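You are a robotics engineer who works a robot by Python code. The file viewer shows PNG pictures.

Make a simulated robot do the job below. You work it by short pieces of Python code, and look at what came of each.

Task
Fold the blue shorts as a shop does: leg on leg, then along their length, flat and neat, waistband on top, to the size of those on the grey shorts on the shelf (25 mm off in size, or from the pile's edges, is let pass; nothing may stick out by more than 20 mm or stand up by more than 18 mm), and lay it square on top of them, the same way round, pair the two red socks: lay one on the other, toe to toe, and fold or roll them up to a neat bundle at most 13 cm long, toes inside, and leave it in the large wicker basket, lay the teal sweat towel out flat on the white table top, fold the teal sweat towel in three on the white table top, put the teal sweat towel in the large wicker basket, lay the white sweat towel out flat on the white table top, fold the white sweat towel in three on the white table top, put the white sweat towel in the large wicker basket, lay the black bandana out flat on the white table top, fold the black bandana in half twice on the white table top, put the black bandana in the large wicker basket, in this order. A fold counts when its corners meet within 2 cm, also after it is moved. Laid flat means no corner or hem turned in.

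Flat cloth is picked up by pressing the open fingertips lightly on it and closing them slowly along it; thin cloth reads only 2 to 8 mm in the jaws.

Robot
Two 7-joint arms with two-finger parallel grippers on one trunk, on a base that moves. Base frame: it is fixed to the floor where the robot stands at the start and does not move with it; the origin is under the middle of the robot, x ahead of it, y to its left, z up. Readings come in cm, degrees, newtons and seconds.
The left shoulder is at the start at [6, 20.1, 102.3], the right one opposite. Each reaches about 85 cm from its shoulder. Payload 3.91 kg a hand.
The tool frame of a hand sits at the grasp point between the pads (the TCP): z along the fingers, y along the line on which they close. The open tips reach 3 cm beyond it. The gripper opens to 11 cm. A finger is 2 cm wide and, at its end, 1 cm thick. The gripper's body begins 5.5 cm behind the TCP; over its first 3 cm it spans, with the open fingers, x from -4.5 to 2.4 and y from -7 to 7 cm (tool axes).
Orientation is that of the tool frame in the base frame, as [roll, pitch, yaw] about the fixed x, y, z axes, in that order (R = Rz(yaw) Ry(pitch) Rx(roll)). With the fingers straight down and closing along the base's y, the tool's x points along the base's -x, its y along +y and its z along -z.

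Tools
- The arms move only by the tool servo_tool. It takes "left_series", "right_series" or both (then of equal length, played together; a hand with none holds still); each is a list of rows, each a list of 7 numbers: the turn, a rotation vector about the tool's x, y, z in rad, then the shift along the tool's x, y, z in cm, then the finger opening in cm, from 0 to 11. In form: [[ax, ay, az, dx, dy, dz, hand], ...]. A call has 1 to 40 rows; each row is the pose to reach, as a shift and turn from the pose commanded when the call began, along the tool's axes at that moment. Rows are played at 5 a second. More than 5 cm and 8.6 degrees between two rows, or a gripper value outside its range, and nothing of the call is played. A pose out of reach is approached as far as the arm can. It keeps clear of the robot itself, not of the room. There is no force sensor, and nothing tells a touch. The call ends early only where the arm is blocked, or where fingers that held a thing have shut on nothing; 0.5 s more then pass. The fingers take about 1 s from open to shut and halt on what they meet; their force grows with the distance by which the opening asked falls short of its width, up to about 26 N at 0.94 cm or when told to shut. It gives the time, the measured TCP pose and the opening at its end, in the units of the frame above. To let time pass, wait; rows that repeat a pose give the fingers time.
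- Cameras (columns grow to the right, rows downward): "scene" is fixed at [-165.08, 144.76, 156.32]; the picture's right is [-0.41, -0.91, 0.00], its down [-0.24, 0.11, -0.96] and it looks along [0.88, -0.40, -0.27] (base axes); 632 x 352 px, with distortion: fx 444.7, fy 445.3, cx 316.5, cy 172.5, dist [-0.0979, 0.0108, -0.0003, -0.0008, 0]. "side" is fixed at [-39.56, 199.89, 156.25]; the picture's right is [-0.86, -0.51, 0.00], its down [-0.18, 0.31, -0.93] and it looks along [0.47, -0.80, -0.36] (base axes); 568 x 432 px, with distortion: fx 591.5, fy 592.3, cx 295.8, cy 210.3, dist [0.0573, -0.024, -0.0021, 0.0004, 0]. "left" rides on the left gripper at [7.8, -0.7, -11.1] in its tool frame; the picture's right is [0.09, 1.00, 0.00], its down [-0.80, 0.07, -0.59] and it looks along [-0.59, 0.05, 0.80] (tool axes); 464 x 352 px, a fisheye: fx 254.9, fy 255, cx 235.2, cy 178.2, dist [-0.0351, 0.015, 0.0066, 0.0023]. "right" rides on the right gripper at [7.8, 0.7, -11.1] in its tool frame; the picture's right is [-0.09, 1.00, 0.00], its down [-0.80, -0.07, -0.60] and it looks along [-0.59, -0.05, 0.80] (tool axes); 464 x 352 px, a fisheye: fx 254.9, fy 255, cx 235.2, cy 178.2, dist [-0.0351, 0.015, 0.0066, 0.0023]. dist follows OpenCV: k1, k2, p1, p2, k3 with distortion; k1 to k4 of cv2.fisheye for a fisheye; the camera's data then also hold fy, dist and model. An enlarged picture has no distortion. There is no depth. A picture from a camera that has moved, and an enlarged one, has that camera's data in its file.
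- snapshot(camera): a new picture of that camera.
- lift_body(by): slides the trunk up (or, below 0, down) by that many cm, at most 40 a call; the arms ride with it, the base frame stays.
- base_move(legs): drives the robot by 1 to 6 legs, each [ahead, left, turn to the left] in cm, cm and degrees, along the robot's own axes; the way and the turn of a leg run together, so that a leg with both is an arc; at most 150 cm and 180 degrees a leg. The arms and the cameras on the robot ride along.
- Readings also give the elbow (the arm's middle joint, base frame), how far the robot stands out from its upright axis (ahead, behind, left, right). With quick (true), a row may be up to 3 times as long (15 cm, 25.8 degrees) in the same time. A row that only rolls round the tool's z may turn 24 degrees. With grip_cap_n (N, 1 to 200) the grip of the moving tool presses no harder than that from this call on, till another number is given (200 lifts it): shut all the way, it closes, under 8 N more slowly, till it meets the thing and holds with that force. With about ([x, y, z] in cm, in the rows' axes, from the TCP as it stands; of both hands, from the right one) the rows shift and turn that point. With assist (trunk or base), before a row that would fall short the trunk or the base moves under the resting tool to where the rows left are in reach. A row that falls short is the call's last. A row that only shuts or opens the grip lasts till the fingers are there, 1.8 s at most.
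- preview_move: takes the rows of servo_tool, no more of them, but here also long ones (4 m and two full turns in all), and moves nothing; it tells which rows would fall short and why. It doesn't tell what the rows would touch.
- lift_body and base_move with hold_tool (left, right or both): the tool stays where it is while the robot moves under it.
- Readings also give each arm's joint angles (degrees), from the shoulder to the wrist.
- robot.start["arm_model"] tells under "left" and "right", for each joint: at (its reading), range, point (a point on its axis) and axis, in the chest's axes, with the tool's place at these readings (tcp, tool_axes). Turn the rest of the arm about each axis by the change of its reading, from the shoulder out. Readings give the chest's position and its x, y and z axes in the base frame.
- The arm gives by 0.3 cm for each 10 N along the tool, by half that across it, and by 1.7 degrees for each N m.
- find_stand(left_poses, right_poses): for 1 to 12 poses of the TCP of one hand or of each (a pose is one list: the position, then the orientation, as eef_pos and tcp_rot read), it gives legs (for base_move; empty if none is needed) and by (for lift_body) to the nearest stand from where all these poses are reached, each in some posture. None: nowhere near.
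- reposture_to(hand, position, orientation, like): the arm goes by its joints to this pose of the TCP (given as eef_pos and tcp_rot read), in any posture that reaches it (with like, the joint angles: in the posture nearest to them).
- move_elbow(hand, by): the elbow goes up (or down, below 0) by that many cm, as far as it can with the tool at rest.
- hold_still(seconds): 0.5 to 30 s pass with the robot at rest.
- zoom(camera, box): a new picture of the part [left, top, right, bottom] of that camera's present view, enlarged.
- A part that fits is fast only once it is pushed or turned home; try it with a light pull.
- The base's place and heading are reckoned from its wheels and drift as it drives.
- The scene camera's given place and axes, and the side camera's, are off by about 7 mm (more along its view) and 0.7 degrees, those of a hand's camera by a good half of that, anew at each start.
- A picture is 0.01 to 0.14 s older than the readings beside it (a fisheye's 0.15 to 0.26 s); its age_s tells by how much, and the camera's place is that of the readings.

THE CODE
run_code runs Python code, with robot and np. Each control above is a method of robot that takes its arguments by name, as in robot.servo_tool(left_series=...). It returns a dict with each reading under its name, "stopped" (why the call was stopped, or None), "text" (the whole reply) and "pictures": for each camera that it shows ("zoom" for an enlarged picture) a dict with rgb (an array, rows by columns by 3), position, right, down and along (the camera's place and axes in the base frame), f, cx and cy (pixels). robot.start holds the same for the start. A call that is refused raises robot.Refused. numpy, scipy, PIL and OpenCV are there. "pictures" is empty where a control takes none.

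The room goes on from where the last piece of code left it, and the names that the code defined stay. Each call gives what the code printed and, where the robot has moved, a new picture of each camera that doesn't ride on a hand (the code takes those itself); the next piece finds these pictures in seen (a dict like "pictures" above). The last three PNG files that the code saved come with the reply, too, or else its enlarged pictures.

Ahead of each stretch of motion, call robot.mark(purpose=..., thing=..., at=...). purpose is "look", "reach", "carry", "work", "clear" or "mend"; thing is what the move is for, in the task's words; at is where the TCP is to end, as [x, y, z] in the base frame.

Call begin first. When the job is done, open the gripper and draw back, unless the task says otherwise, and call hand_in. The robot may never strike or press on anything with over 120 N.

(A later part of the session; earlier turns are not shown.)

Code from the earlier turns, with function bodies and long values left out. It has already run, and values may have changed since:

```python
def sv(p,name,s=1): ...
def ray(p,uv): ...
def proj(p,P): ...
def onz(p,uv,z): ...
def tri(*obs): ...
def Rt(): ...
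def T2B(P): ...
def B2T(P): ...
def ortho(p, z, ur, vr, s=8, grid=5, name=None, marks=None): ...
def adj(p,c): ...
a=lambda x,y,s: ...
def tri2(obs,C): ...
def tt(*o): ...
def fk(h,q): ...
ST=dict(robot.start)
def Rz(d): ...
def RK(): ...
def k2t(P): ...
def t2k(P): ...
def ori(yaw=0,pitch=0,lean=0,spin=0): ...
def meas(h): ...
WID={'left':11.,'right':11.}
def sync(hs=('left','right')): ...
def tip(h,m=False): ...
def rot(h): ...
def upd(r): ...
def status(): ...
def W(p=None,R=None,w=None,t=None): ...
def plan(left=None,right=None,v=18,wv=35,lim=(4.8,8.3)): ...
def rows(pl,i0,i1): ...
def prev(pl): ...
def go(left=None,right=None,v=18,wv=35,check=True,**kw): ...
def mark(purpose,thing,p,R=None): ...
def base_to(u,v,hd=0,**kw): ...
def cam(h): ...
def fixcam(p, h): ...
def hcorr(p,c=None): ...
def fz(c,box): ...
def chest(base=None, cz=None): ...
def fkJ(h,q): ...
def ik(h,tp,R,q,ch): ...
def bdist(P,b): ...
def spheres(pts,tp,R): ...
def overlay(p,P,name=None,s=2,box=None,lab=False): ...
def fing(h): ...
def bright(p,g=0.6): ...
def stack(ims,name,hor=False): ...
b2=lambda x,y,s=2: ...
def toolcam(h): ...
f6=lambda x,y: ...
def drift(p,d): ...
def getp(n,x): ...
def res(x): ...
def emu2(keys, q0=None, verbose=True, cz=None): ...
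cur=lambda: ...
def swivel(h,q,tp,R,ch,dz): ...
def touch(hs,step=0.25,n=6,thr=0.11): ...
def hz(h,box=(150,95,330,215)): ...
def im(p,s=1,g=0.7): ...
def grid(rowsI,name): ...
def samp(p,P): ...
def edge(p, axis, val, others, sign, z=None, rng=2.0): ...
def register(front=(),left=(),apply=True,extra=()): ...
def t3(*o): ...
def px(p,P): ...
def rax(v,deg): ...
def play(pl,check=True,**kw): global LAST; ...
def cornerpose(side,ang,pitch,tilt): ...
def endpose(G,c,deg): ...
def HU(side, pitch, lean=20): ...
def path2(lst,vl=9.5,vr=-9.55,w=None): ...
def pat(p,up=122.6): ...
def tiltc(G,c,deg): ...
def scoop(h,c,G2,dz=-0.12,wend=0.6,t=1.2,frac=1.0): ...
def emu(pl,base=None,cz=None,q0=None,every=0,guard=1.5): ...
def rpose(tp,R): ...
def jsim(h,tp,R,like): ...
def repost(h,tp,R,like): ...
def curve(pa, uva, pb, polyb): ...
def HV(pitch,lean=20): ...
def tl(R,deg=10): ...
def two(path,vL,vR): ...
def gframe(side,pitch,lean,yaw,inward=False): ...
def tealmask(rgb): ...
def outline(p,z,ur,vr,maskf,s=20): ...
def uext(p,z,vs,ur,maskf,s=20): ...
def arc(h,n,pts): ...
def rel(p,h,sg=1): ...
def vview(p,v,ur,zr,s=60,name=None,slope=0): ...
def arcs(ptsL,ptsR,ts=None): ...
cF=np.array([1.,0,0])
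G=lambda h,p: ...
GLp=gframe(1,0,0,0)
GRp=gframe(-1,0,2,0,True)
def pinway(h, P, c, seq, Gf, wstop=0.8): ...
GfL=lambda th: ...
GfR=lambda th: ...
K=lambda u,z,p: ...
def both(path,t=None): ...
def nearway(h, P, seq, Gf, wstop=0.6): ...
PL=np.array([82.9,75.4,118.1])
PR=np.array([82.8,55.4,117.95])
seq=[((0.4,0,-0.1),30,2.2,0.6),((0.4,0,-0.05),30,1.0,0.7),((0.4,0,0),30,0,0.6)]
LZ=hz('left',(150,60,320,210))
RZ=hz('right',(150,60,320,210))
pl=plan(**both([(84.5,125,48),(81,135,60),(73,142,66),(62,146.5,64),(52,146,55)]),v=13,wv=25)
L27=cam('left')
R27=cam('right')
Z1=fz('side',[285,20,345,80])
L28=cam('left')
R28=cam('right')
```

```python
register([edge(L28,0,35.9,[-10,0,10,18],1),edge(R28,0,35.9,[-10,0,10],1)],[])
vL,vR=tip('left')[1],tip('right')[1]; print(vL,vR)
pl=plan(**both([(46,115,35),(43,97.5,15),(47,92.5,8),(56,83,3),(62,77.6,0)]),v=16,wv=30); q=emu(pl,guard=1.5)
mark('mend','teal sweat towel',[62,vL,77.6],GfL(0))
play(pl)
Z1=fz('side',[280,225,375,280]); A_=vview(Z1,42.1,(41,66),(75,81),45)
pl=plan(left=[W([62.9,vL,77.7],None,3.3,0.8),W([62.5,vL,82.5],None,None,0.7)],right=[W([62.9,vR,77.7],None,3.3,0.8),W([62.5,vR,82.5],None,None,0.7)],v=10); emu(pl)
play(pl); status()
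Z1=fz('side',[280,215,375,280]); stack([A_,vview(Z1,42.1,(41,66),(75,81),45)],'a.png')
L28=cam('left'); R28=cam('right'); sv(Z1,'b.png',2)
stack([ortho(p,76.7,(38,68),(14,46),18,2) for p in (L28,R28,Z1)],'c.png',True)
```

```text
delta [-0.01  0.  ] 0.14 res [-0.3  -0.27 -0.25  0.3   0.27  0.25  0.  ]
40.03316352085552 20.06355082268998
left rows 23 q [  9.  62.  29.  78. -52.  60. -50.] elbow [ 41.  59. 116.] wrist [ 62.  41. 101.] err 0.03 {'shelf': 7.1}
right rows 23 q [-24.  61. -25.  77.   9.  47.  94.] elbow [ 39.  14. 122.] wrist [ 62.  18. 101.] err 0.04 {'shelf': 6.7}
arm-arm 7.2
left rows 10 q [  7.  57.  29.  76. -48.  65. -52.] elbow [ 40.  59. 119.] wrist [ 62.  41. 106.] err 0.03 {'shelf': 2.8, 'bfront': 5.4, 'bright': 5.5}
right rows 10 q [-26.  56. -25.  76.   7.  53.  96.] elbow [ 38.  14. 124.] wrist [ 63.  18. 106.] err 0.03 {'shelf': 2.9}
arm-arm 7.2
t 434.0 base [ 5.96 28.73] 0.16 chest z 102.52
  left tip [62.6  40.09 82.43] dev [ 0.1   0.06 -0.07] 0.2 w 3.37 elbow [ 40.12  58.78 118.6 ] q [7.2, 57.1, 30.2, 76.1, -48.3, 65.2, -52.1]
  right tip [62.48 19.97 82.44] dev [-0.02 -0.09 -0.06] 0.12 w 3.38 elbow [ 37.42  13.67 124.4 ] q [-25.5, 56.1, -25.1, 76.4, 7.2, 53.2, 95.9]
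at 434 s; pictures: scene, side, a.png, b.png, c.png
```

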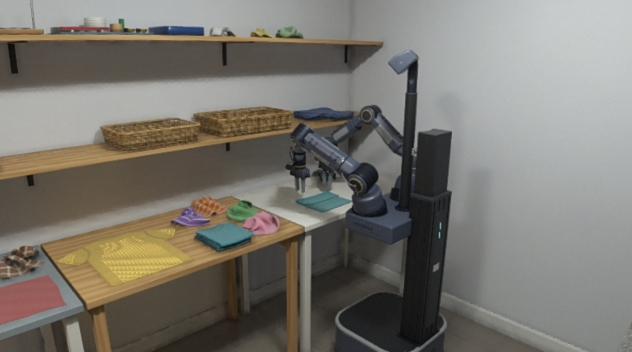

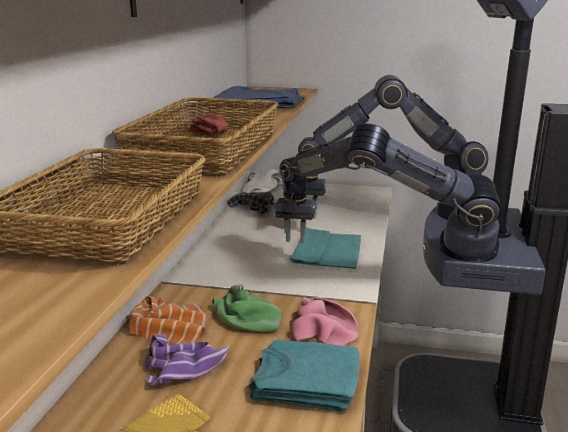

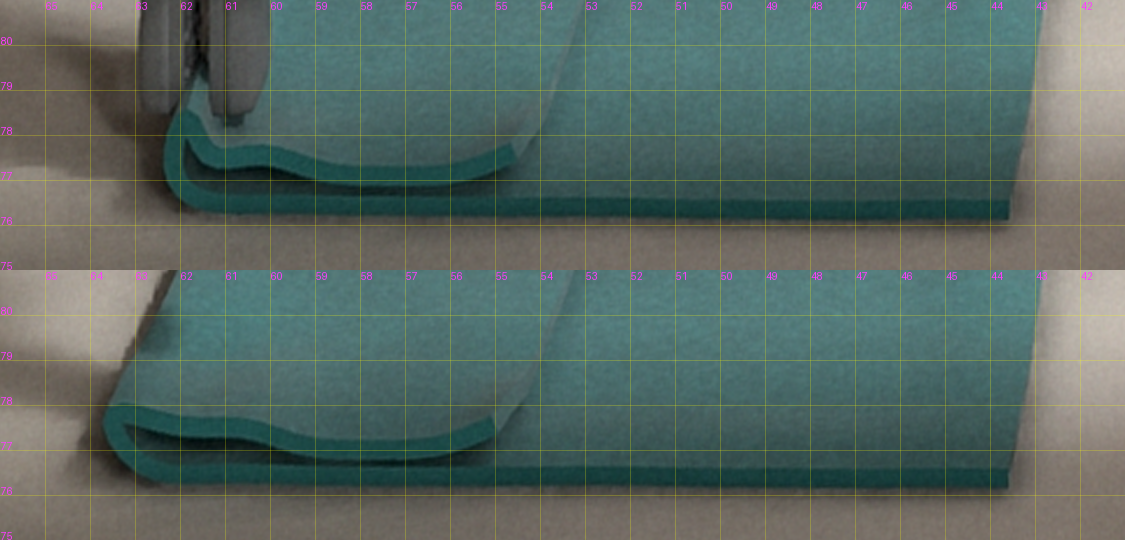

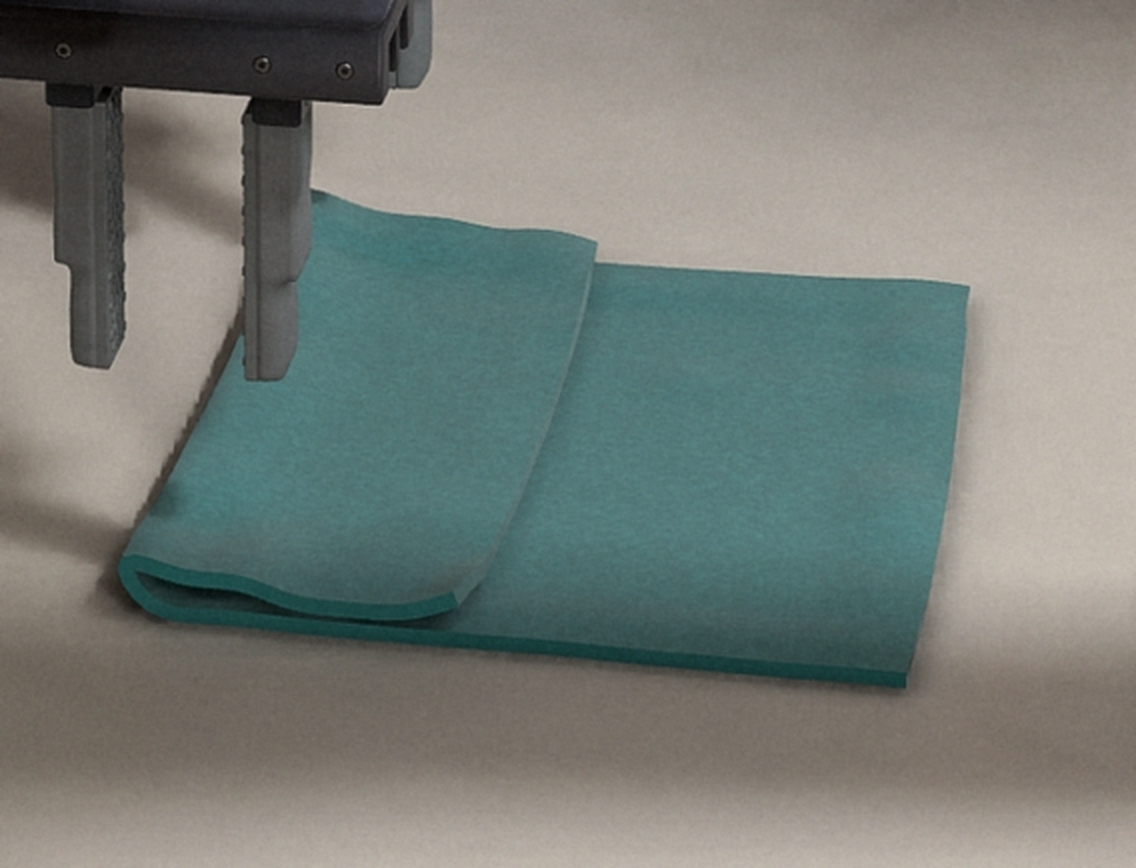

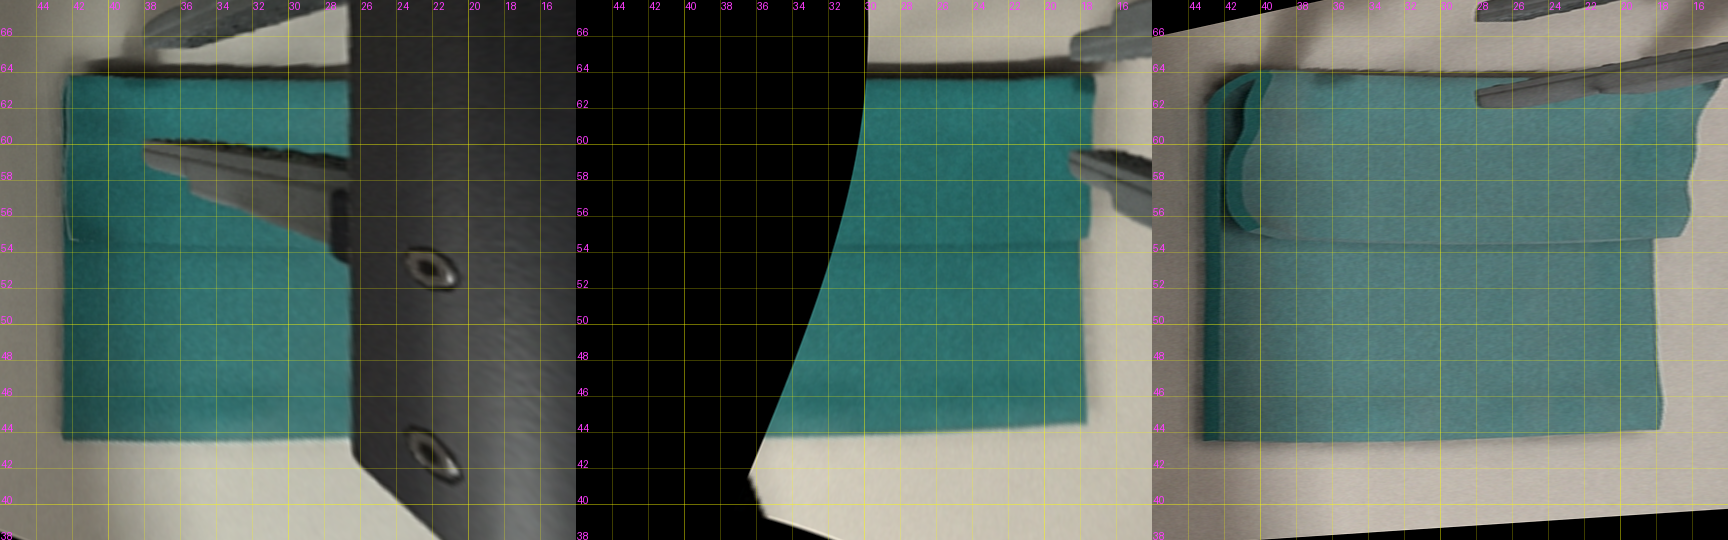

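```python
YW=0.0
GLn=gframe(1,3,3,1); GRn=gframe(-1,3,4,2,True)
eL_=np.array([43.6,40.95,0]); eR_=np.array([44.3,19.4,0])
pL=eL_+1.05*cF+[0,0,76.3]; pR=eR_+1.05*cF+[0,0,76.27]
pl=plan(left=[W(pL+[2,0,3],GLn,3.3),W(pL+[0,0,1.0]),W(pL,t=0.4)],right=[W(pR+[2,0,3],GRn,3.3),W(pR+[0,0,1.0]),W(pR,t=0.4)],v=14); emu(pl,guard=2.5)
mark('reach','teal sweat towel',pL,GLn)
play(pl); status()
LZ=hz('left',(150,70,320,220)); RZ=hz('right',(150,70,320,220))
stack([im(LZ,1.3),im(RZ,1.3)],'a.png',True)
```

```text
left rows 11 q [  7.  45.  21. 121. -67.  35. -20.] elbow [ 36.  60. 124.] wrist [ 43.  42. 100.] err 0.04 {'shelf': 3.6, 'bfront': 6.0, 'bright': 6.0}
right rows 11 q [-34.  48. -25. 118.   7.  18.  97.] elbow [ 33.  14. 129.] wrist [ 44.  18. 100.] err 0.04 {'shelf': 3.6}
arm-arm 7.4
t 436.4 base [ 5.96 28.73] 0.16 chest z 102.53
  left tip [44.76 40.98 76.3 ] dev [ 0.11  0.03 -0.  ] 0.16 w 3.37 elbow [ 35.59  60.11 124.1 ] q [7.0, 44.7, 20.7, 120.7, -66.8, 35.1, -19.9]
  right tip [45.32 19.31 76.29] dev [-0.03 -0.09  0.02] 0.12 w 3.38 elbow [ 32.81  13.96 128.7 ] q [-33.5, 47.6, -25.1, 118.7, 7.2, 18.1, 96.4]
at 436 s; pictures: scene, side, a.png
```

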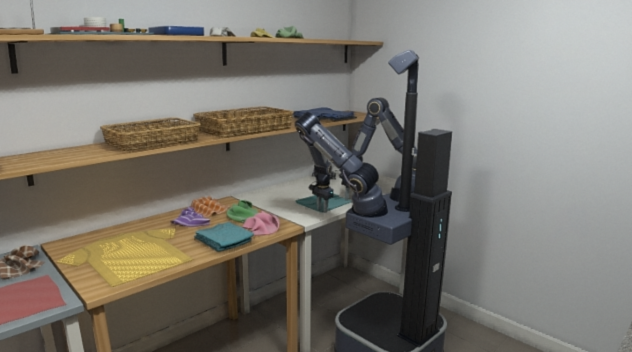

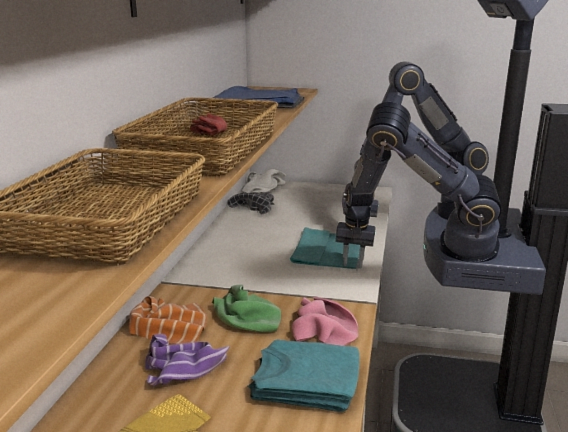

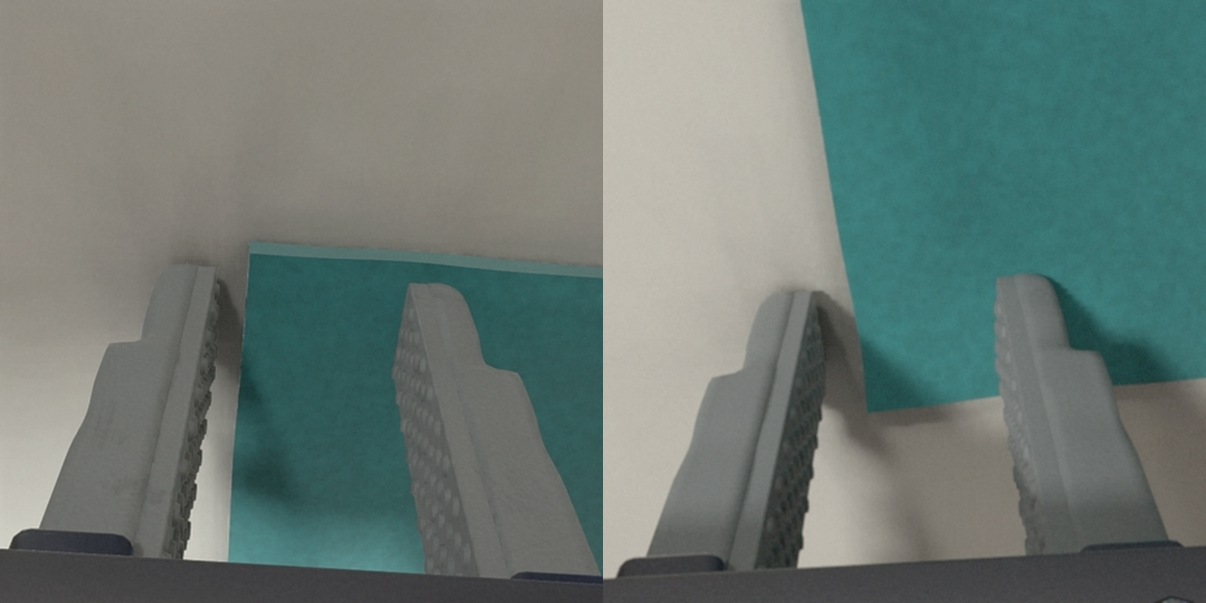

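```python
def trygo(**kw):
    try: go(**kw)
    except RuntimeError as e:
        print('->',e)
        if str(e)!='stopped': raise
trygo(left=scoop('left',-cF,GLn,dz=-0.1,wend=1.0,t=1.1),right=scoop('right',-cF,GRn,dz=-0.1,wend=1.0,t=1.1))
print(ST['left_width'],ST['right_width']); assert min(ST['left_width'],ST['right_width'])>0.22
WID['left']=WID['right']=0
pts=[(3.8,80.3,-5),(7,83.6,-12),(10.5,84.3,-18),(14,82.8,-26)]
l=[W(eL_+[d,0,z],G('left',p)) for d,z,p in pts]; r=[W(eR_+[d*0.96,0,z-0.2],G('right',p)) for d,z,p in pts]
pl=plan(left=l,right=r,v=8,wv=22); emu(pl,guard=1.2)
mark('work','teal sweat towel',eL_+[17,0,78.7],G('left',-35))
play(pl); status()
Z1=fz('side',[280,220,345,272]); L25=cam('left'); R25=cam('right')
sv(Z1,'a.png',2); stack([im(L25,1.5),im(R25,1.5)],'b.png',True); stack([vview(Z1,42.2,(50,67),(75,86),60)],'c.png')
```

```text
0.44 0.38
left rows 13 q [  8.  66.  31.  60. -36.  91. -61.] elbow [ 43.  58. 114.] wrist [ 68.  43. 104.] err 0.05 {'shelf': 2.4, 'bfront': 4.9, 'bright': 5.2}
right rows 13 q [-20.  66. -24.  59.  10.  86.  97.] elbow [ 41.  14. 119.] wrist [ 68.  18. 104.] err 0.05 {'shelf': 2.0}
arm-arm 8.9
t 442.9 base [ 5.96 28.73] 0.16 chest z 102.45
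  left tip [57.73 40.91 82.71] dev [ 0.13 -0.04 -0.09] 0.24 w 0.43 elbow [ 42.46  57.64 114.4 ] q [7.3, 65.3, 30.5, 60.8, -34.9, 91.0, -60.7]
  right tip [57.72 19.32 82.52] dev [-0.02 -0.08 -0.08] 0.12 w 0.38 elbow [ 40.93  13.58 119.4 ] q [-19.5, 65.0, -22.7, 60.0, 8.6, 85.1, 97.2]
at 443 s; pictures: scene, side, a.png, b.png, c.png
```

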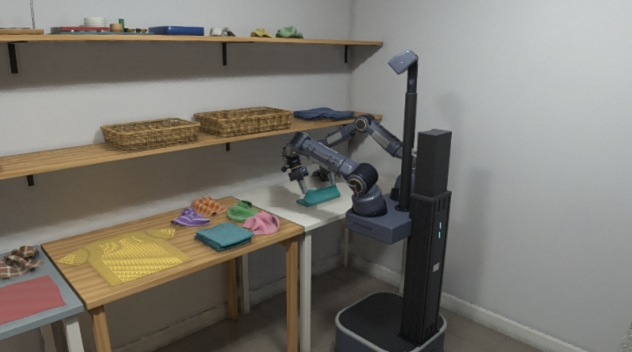

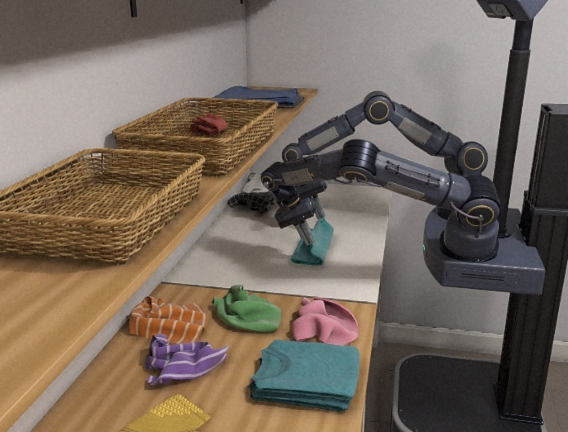

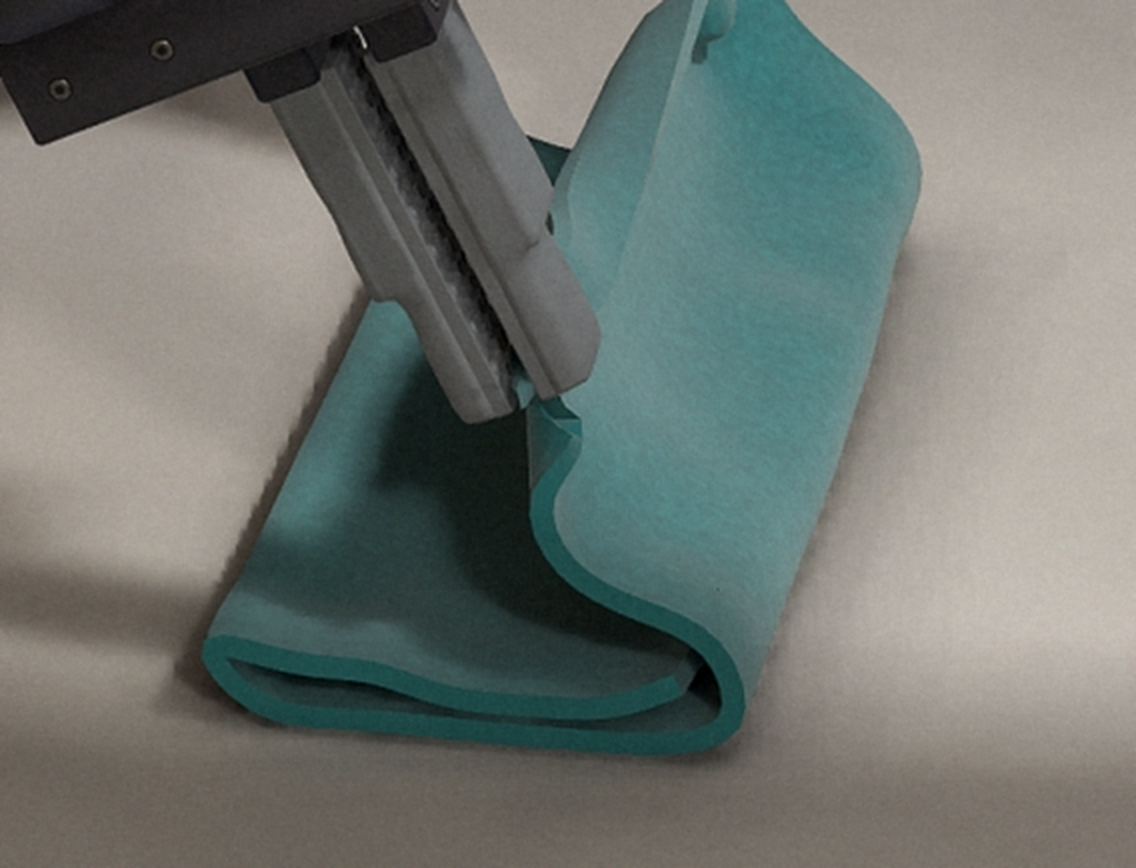

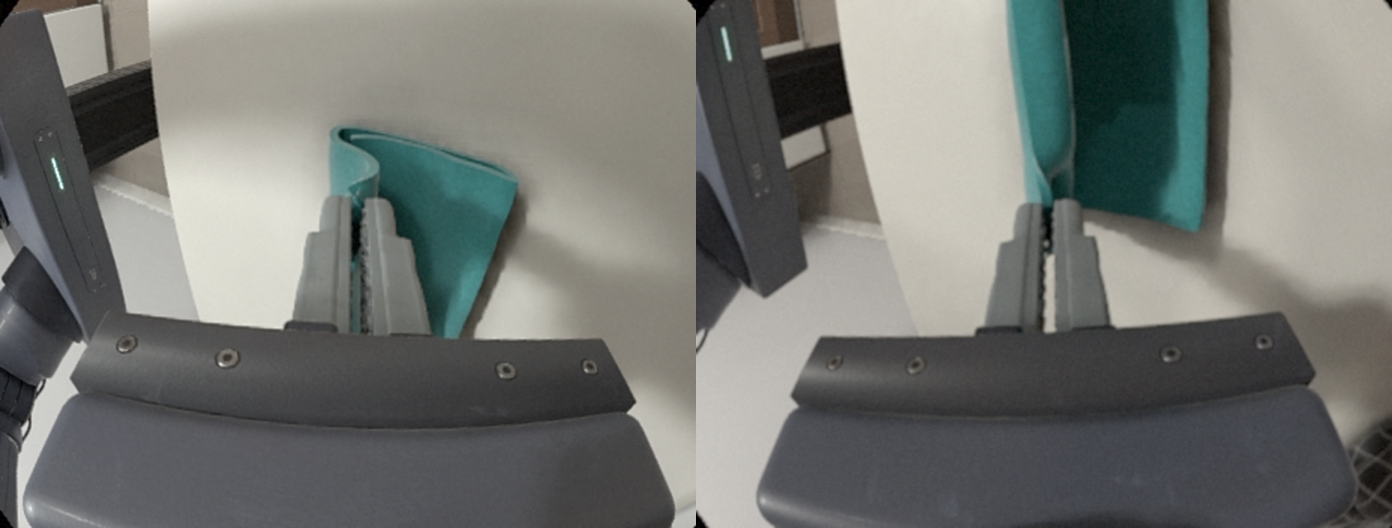

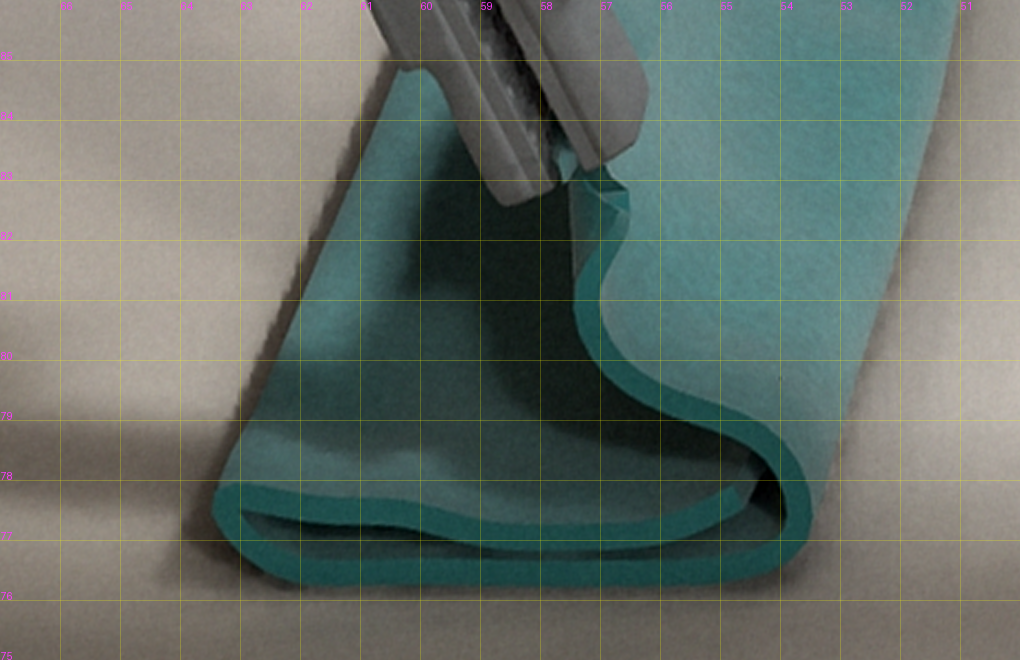

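```python
pl=plan(left=[W([59.7,40.95,81.0],G('left',-31)),W([60.6,40.95,78.8],G('left',-34))],
        right=[W([59.8,19.4,80.8],G('right',-31)),W([60.75,19.4,78.8],G('right',-34))],v=5,wv=20); emu(pl,guard=1.5)
play(pl)
Z1=fz('side',[280,225,345,272]); A_=vview(Z1,42.2,(50,67),(75,82),50)
pl=plan(left=[W([61.4,40.95,79.2],G('left',-20),2.8,0.9),W([64.7,40.95,78.45],G('left',-5),3.0,0.9),W([63,40.8,81.5],G('left',0),5,0.7)],
        right=[W([61.5,19.4,79.2],G('right',-20),2.8,0.9),W([64.7,19.4,78.5],G('right',-5),3.0,0.9),W([63,19.5,81.5],G('right',0),5,0.7)],v=8,wv=25); emu(pl,guard=1.5)
mark('clear','teal sweat towel',[63,40.8,81.5],G('left',0))
play(pl); status()
Z1=fz('side',[280,218,350,272]); L25=cam('left'); R25=cam('right')
stack([im(L25,1.5),im(R25,1.5)],'a.png',True); stack([ortho(p,77.9,(50,68),(14,46),24,2) for p in (L25,R25)],'b.png',True); stack([A_,vview(Z1,42.2,(50,67),(75,82),50),im(Z1,1.5)],'c.png')
```

```text
left rows 8 q [  3.  81.  28.  35. -35. 105. -69.] elbow [ 45.  53. 107.] wrist [74. 43. 98.] err 0.05 {'shelf': 2.7, 'table': 6.5, 'bfront': 5.6, 'bright': 6.3}
right rows 8 q [-12.  82. -21.  33.  10. 102.  99.] elbow [ 45.  14. 109.] wrist [74. 18. 98.] err 0.05 {'shelf': 2.3, 'table': 6.4}
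arm-arm 9.1
left rows 15 q [  8.  57.  28.  76. -46.  62. -55.] elbow [ 40.  59. 118.] wrist [ 63.  42. 105.] err 0.04 {'shelf': 3.5, 'table': 6.8, 'bfront': 6.0, 'bright': 6.3}
right rows 15 q [-25.  58. -25.  75.   7.  53.  96.] elbow [ 38.  14. 123.] wrist [ 63.  18. 105.] err 0.04 {'shelf': 3.5, 'table': 6.7}
arm-arm 8.9
t 448.6 base [ 5.96 28.73] 0.16 chest z 102.41
  left tip [63.15 40.84 81.42] dev [ 0.15  0.04 -0.08] 0.15 w 5.1 elbow [ 40.11  59.32 118.1 ] q [8.5, 57.4, 28.9, 75.5, -46.1, 62.8, -55.1]
  right tip [62.98 19.42 81.37] dev [-0.02 -0.08 -0.13] 0.2 w 4.82 elbow [ 37.93  13.89 123.6 ] q [-24.9, 57.6, -25.4, 75.4, 6.6, 52.7, 96.2]
at 449 s; pictures: scene, side, a.png, b.png, c.png
```

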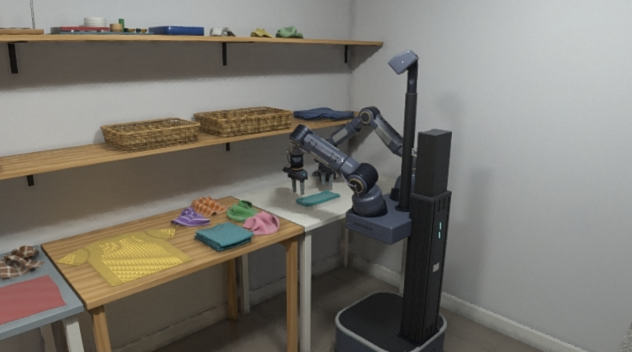

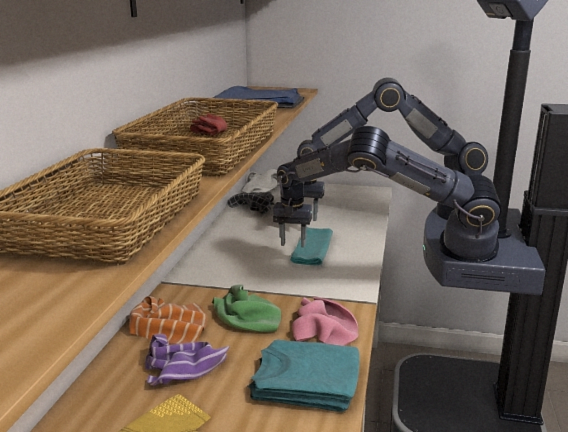

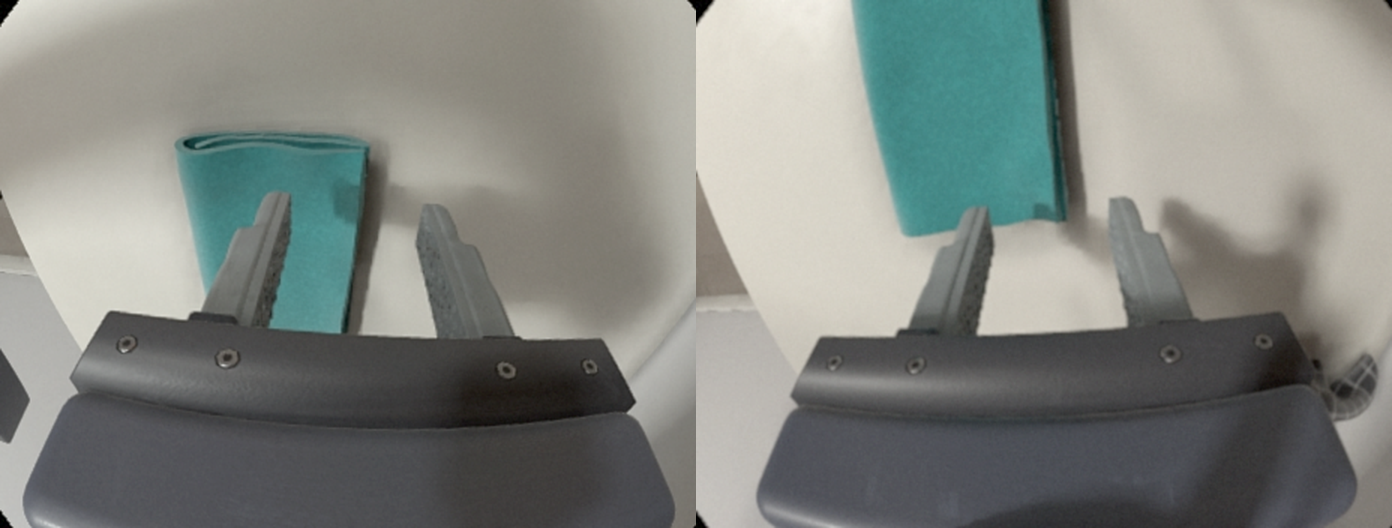

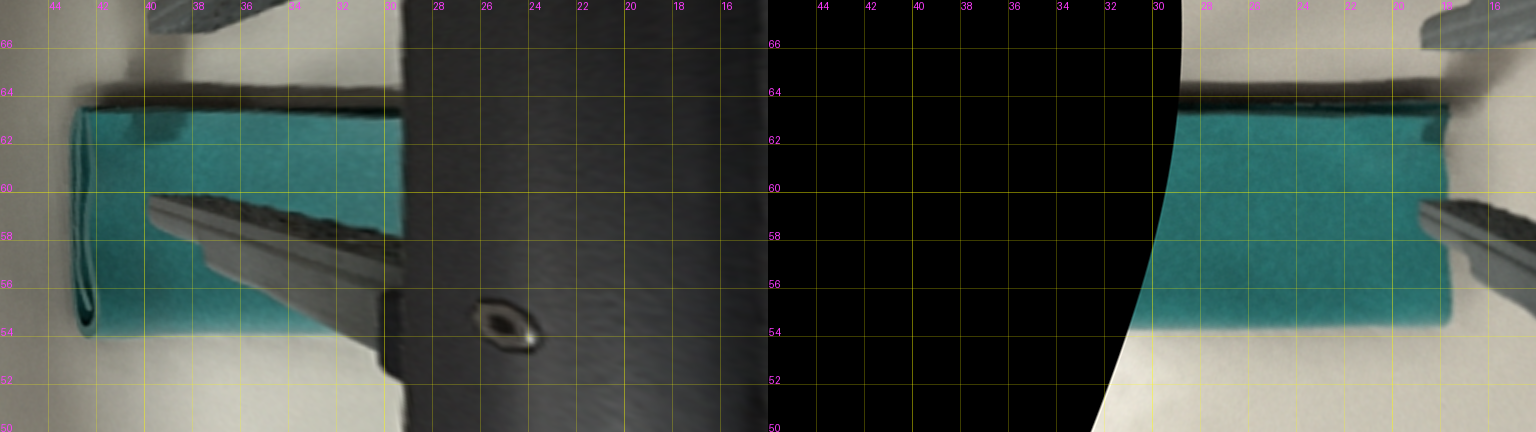

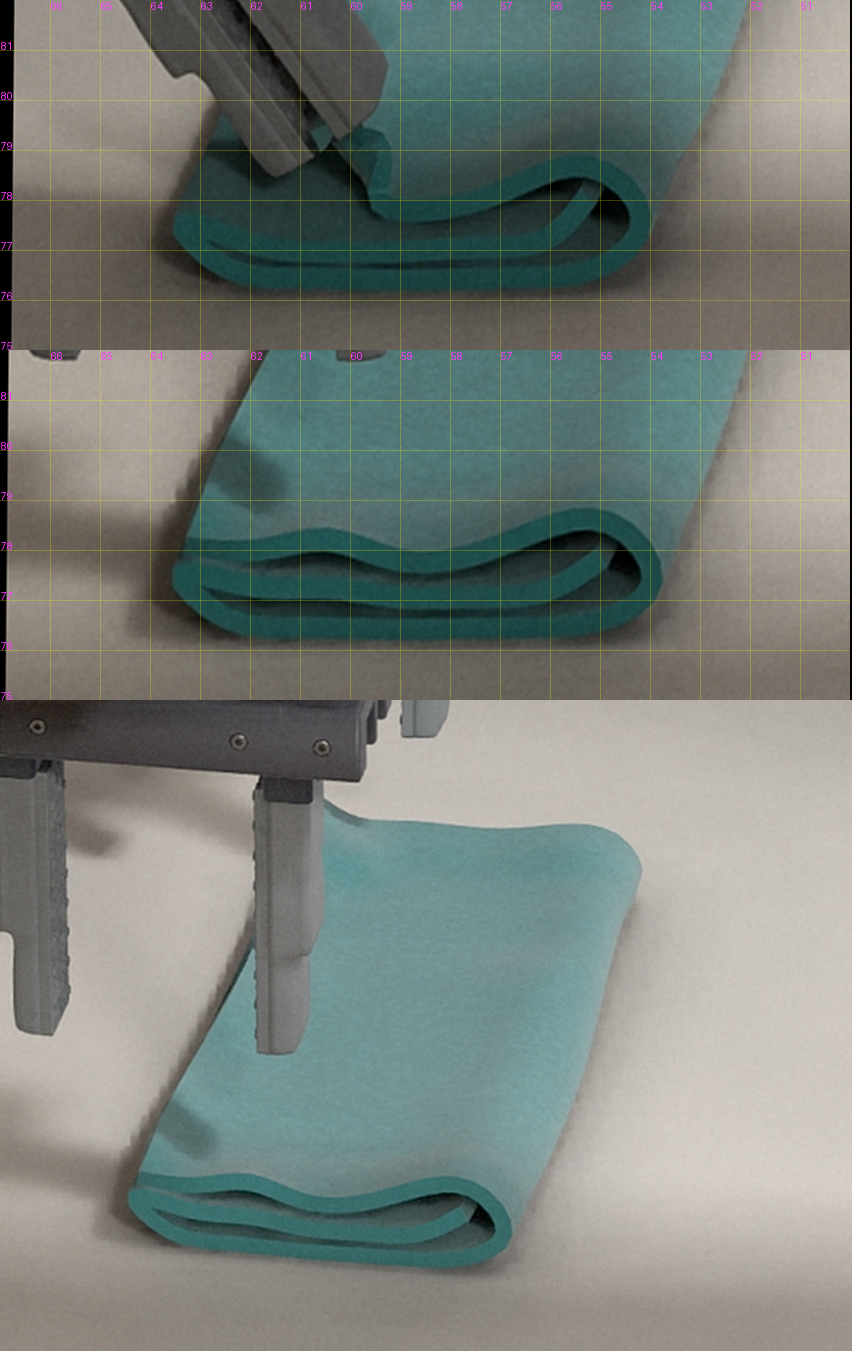

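```python
pl=plan(left=[W([58.85,41.0,80.2],GLp,6.2,0.7),W([58.85,41.0,77.35],t=0.8),W(t=0.9),W([58,40.5,82],None,None,0.7)],
        right=[W([59.1,19.3,80.2],GRp,6.0,0.7),W([59.1,19.3,77.35],t=0.8),W(t=0.9),W([58,19,82],None,None,0.7)],v=8,wv=25); emu(pl,guard=1.5)
mark('work','teal sweat towel',[58.85,41.0,77.35],GLp)
play(pl); status()
Z1=fz('side',[280,218,350,272]); L25=cam('left'); R25=cam('right')
stack([im(L25,1.5),im(R25,1.5)],'a.png',True); stack([ortho(p,77.6,(50,68),(14,46),24,2) for p in (L25,R25)],'b.png',True); stack([vview(Z1,42.4,(50,67),(75,82),50),im(Z1,1.5)],'c.png')
```

```text
left rows 18 q [  6.  51.  27.  88. -49.  60. -47.] elbow [ 38.  59. 121.] wrist [ 58.  41. 105.] err 0.04 {'shelf': 3.8, 'bfront': 6.4, 'bright': 6.6}
right rows 18 q [-30.  52. -28.  88.   5.  47.  98.] elbow [ 35.  14. 127.] wrist [ 58.  18. 105.] err 0.04 {'shelf': 3.8}
arm-arm 7.3
t 452.7 base [ 5.96 28.73] 0.16 chest z 102.43
  left tip [58.1  40.53 81.93] dev [ 0.1   0.03 -0.07] 0.21 w 6.18 elbow [ 38.24  59.19 121.1 ] q [6.7, 51.6, 27.5, 88.1, -48.8, 59.9, -46.5]
  right tip [57.95 18.88 81.95] dev [-0.05 -0.12 -0.05] 0.17 w 5.86 elbow [ 35.04  14.17 126.7 ] q [-30.1, 51.7, -27.8, 88.4, 5.3, 47.0, 97.9]
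at 453 s; pictures: scene, side, a.png, b.png, c.png
```

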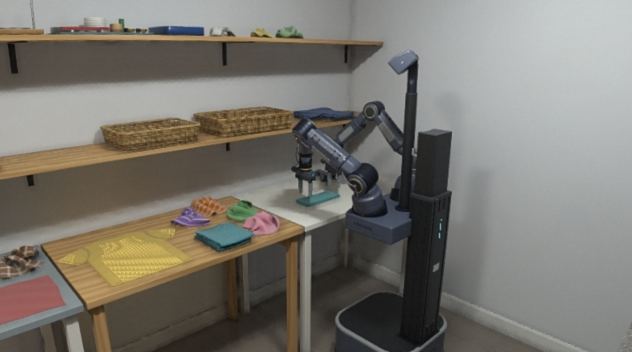

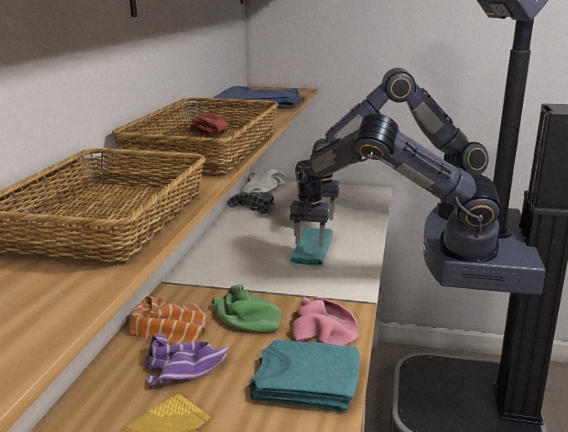

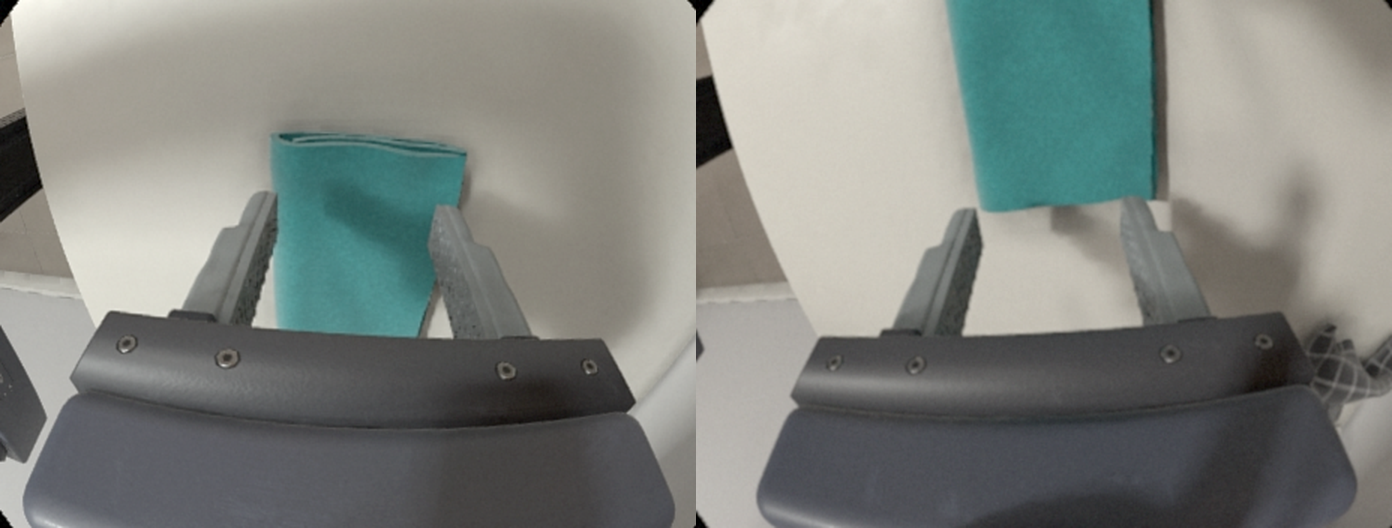

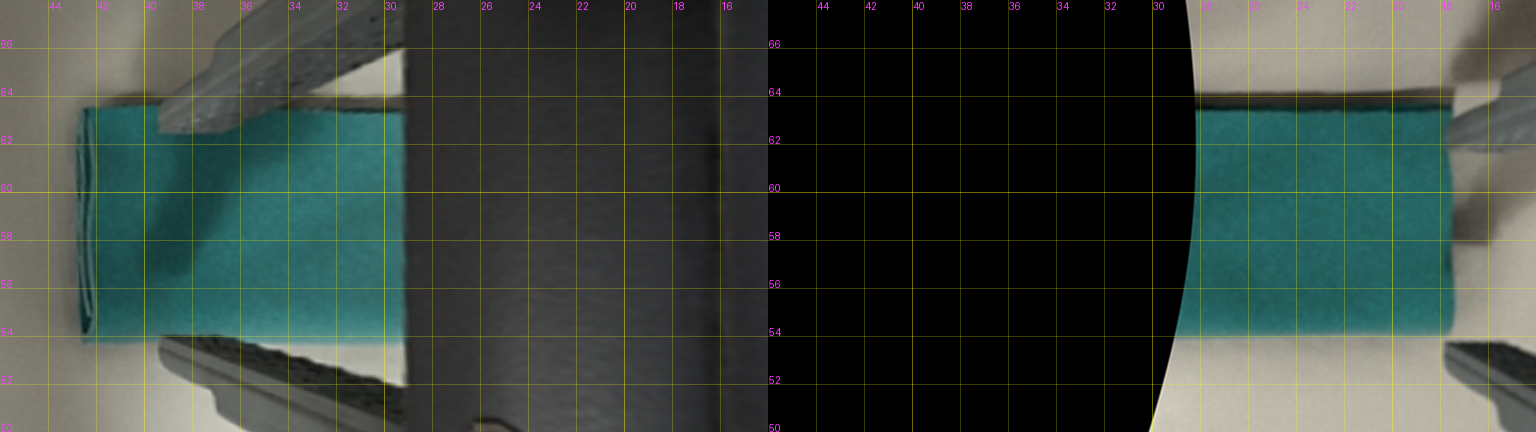

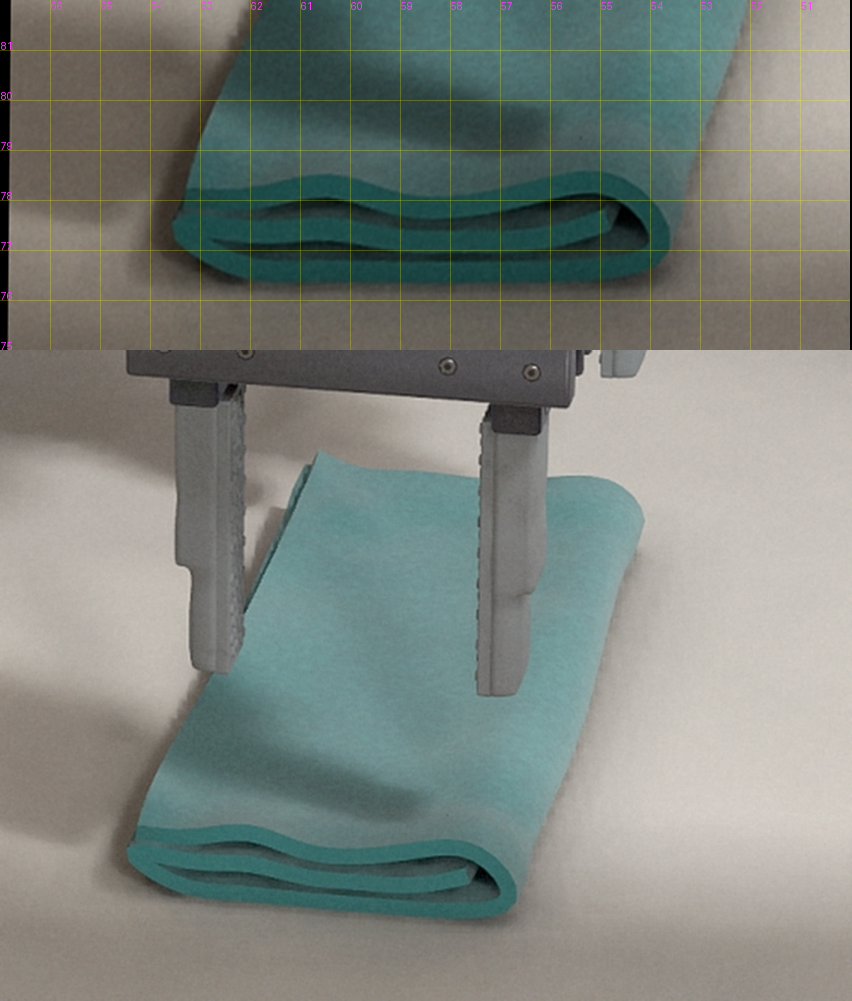

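```python
GfN=lambda th:gframe(1,-th,1,0)
PN=np.array([57.75,30.1,77.3])
l=pinway('left',PN,-cF,[(-13.2,4.5,0.6)],GfN)
pl=plan(left=[W([57,38,83.5],GfN(-6),5),W(l[0]['p']+[0,0,3.2],l[0]['R'],4.5)]+l,
        right=[W([53,9,89],ori(-60,5),4),W([47,3,96],ori(-25,8),3.5),W([46,2,97],ori(-10,8),3.5)],v=12,wv=40); emu(pl)
mark('reach','teal sweat towel',l[0]['p'],l[0]['R'])
play(pl); status()
Z1=fz('side',[280,215,345,272]); A_=im(Z1,1.3)
seq=[(-12,3.8,0.4),(-2,3.3,0.7),(-2,2.5,0.5),(-16,1.6,0.6)]
trygo(left=pinway('left',PN,-cF,seq,GfN),v=8,wv=25)
status()
Z1=fz('side',[280,215,345,272]); LZ=hz('left',(130,30,340,220))
stack([A_,im(Z1,1.3)],'a.png',True); sv(LZ,'b.png',1.6)
```

```text
left rows 16 q [-10.  57.  18.  99. -68.  41. -14.] elbow [ 40.  51. 121.] wrist [ 50.  31. 100.] err 0.05 {'shelf': 6.2, 'table': 7.6}
right rows 16 q [-26.   6. -27. 113. -23.  55.  20.] elbow [ 15.  -1. 135.] wrist [ 43.   3. 120.] err 0.04 {'shelf': 6.2}
arm-arm 7.9
t 456.8 base [ 5.96 28.73] 0.16 chest z 102.47
  left tip [55.69 30.08 76.75] dev [ 0.13 -0.02 -0.04] 0.24 w 4.49 elbow [ 40.09  50.74 121.2 ] q [-9.8, 57.5, 18.5, 98.3, -68.2, 40.9, -14.3]
  right tip [46.02  2.   96.89] dev [ 0.02 -0.   -0.11] 0.37 w 3.65 elbow [ 15.12  -1.35 134.6 ] q [-25.2, 5.7, -26.6, 113.2, -22.6, 55.0, 20.0]
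t 459.7 base [ 5.97 28.74] 0.16 chest z 102.47
  left tip [57.09 29.98 77.1 ] dev [ 0.11 -0.12  0.02] 0.27 w 1.46 elbow [ 39.83  50.08 121.6 ] q [-11.4, 57.3, 16.3, 97.5, -69.9, 39.2, -12.7]
  right tip [46.01  1.99 96.9 ] dev [ 0.01 -0.01 -0.1 ] 0.37 w 3.65 elbow [ 15.12  -1.35 134.6 ] q [-25.2, 5.8, -26.6, 113.2, -22.6, 55.0, 20.0]
at 460 s; pictures: scene, side, a.png, b.png
```

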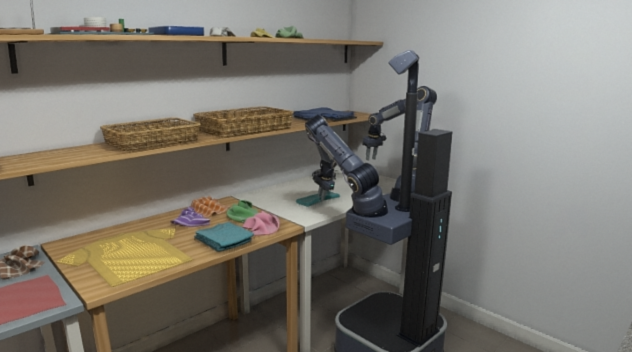

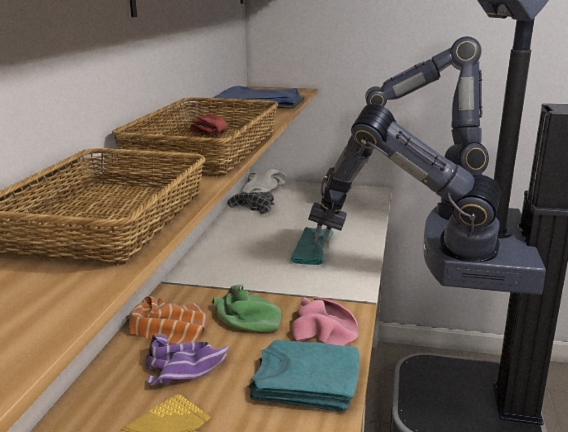

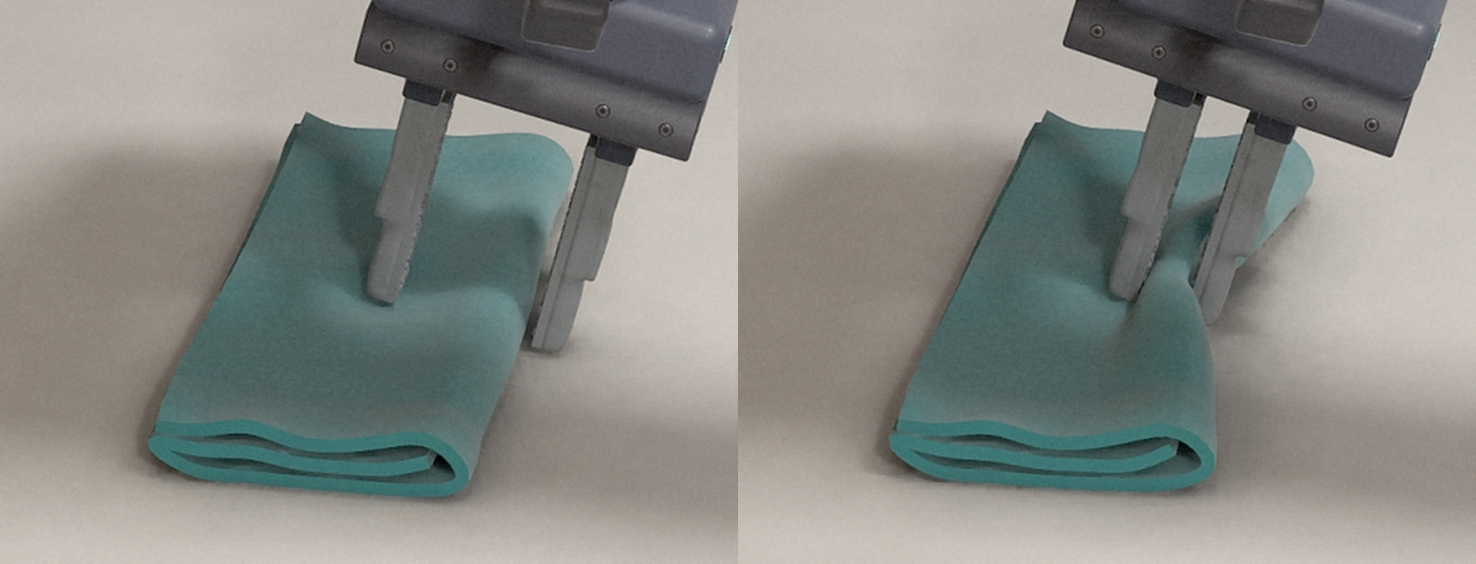

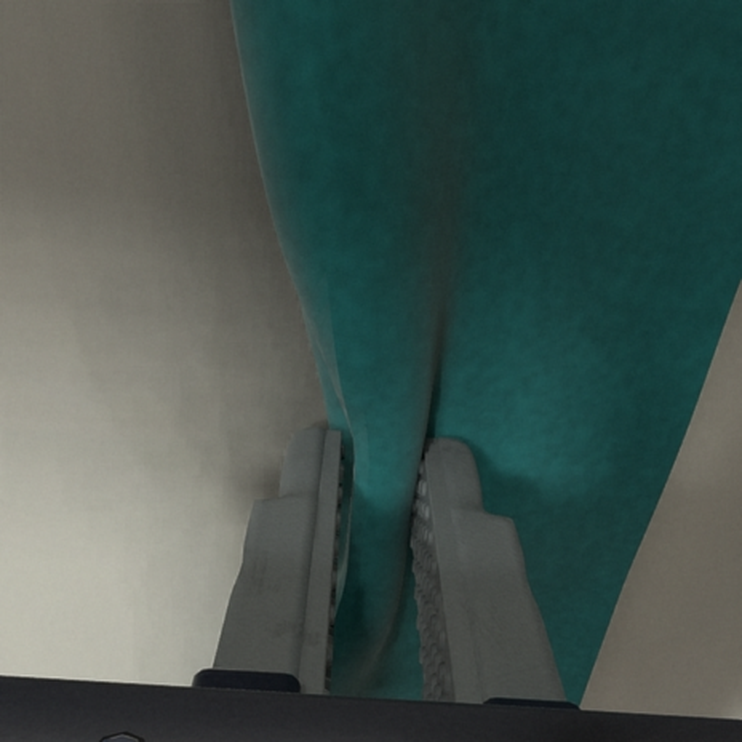

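```python
trygo(left=pinway('left',PN,-cF,[(-28,0.7,0.6),(-30,0,0.4)],GfN),v=8,wv=25); WID['left']=0
print(ST['left_width'])
mark('carry','teal sweat towel',[85,65.4,118.3],GfN(-30))
pl=plan(left=[W([57.5,30.1,81],GfN(-33)),W([56,31,89],GfN(-42))],v=9,wv=25); emu(pl); play(pl); status()
Z1=fz('side',[280,185,360,262]); sv(Z1,'a.png',2); L25=cam('left'); R25=cam('right'); Z2=fz('scene',[285,160,355,210]); stack([im(L25,1.5),im(Z2,1.5)],'b.png',True)
```

```text
0.89
left rows 9 q [ -27.   39.    7.  118. -104.   38.   28.] elbow [ 31.  49. 131.] wrist [ 40.  31. 106.] err 0.03 {'table': 6.0}
arm-arm 16.4
t 463.8 base [ 5.96 28.73] 0.16 chest z 102.47
  left tip [56.16 30.93 88.97] dev [ 0.16 -0.07 -0.03] 0.2 w 0.89 elbow [ 30.95  49.05 130.5 ] q [-27.0, 39.0, 6.7, 118.0, -103.6, 38.6, 28.1]
  right tip [46.02  2.   96.9 ] dev [ 0.02 -0.   -0.1 ] 0.37 w 3.65 elbow [ 15.22  -1.39 134.6 ] q [-25.2, 5.8, -26.6, 113.1, -22.6, 55.0, 20.0]
at 464 s; pictures: scene, side, a.png, b.png
```

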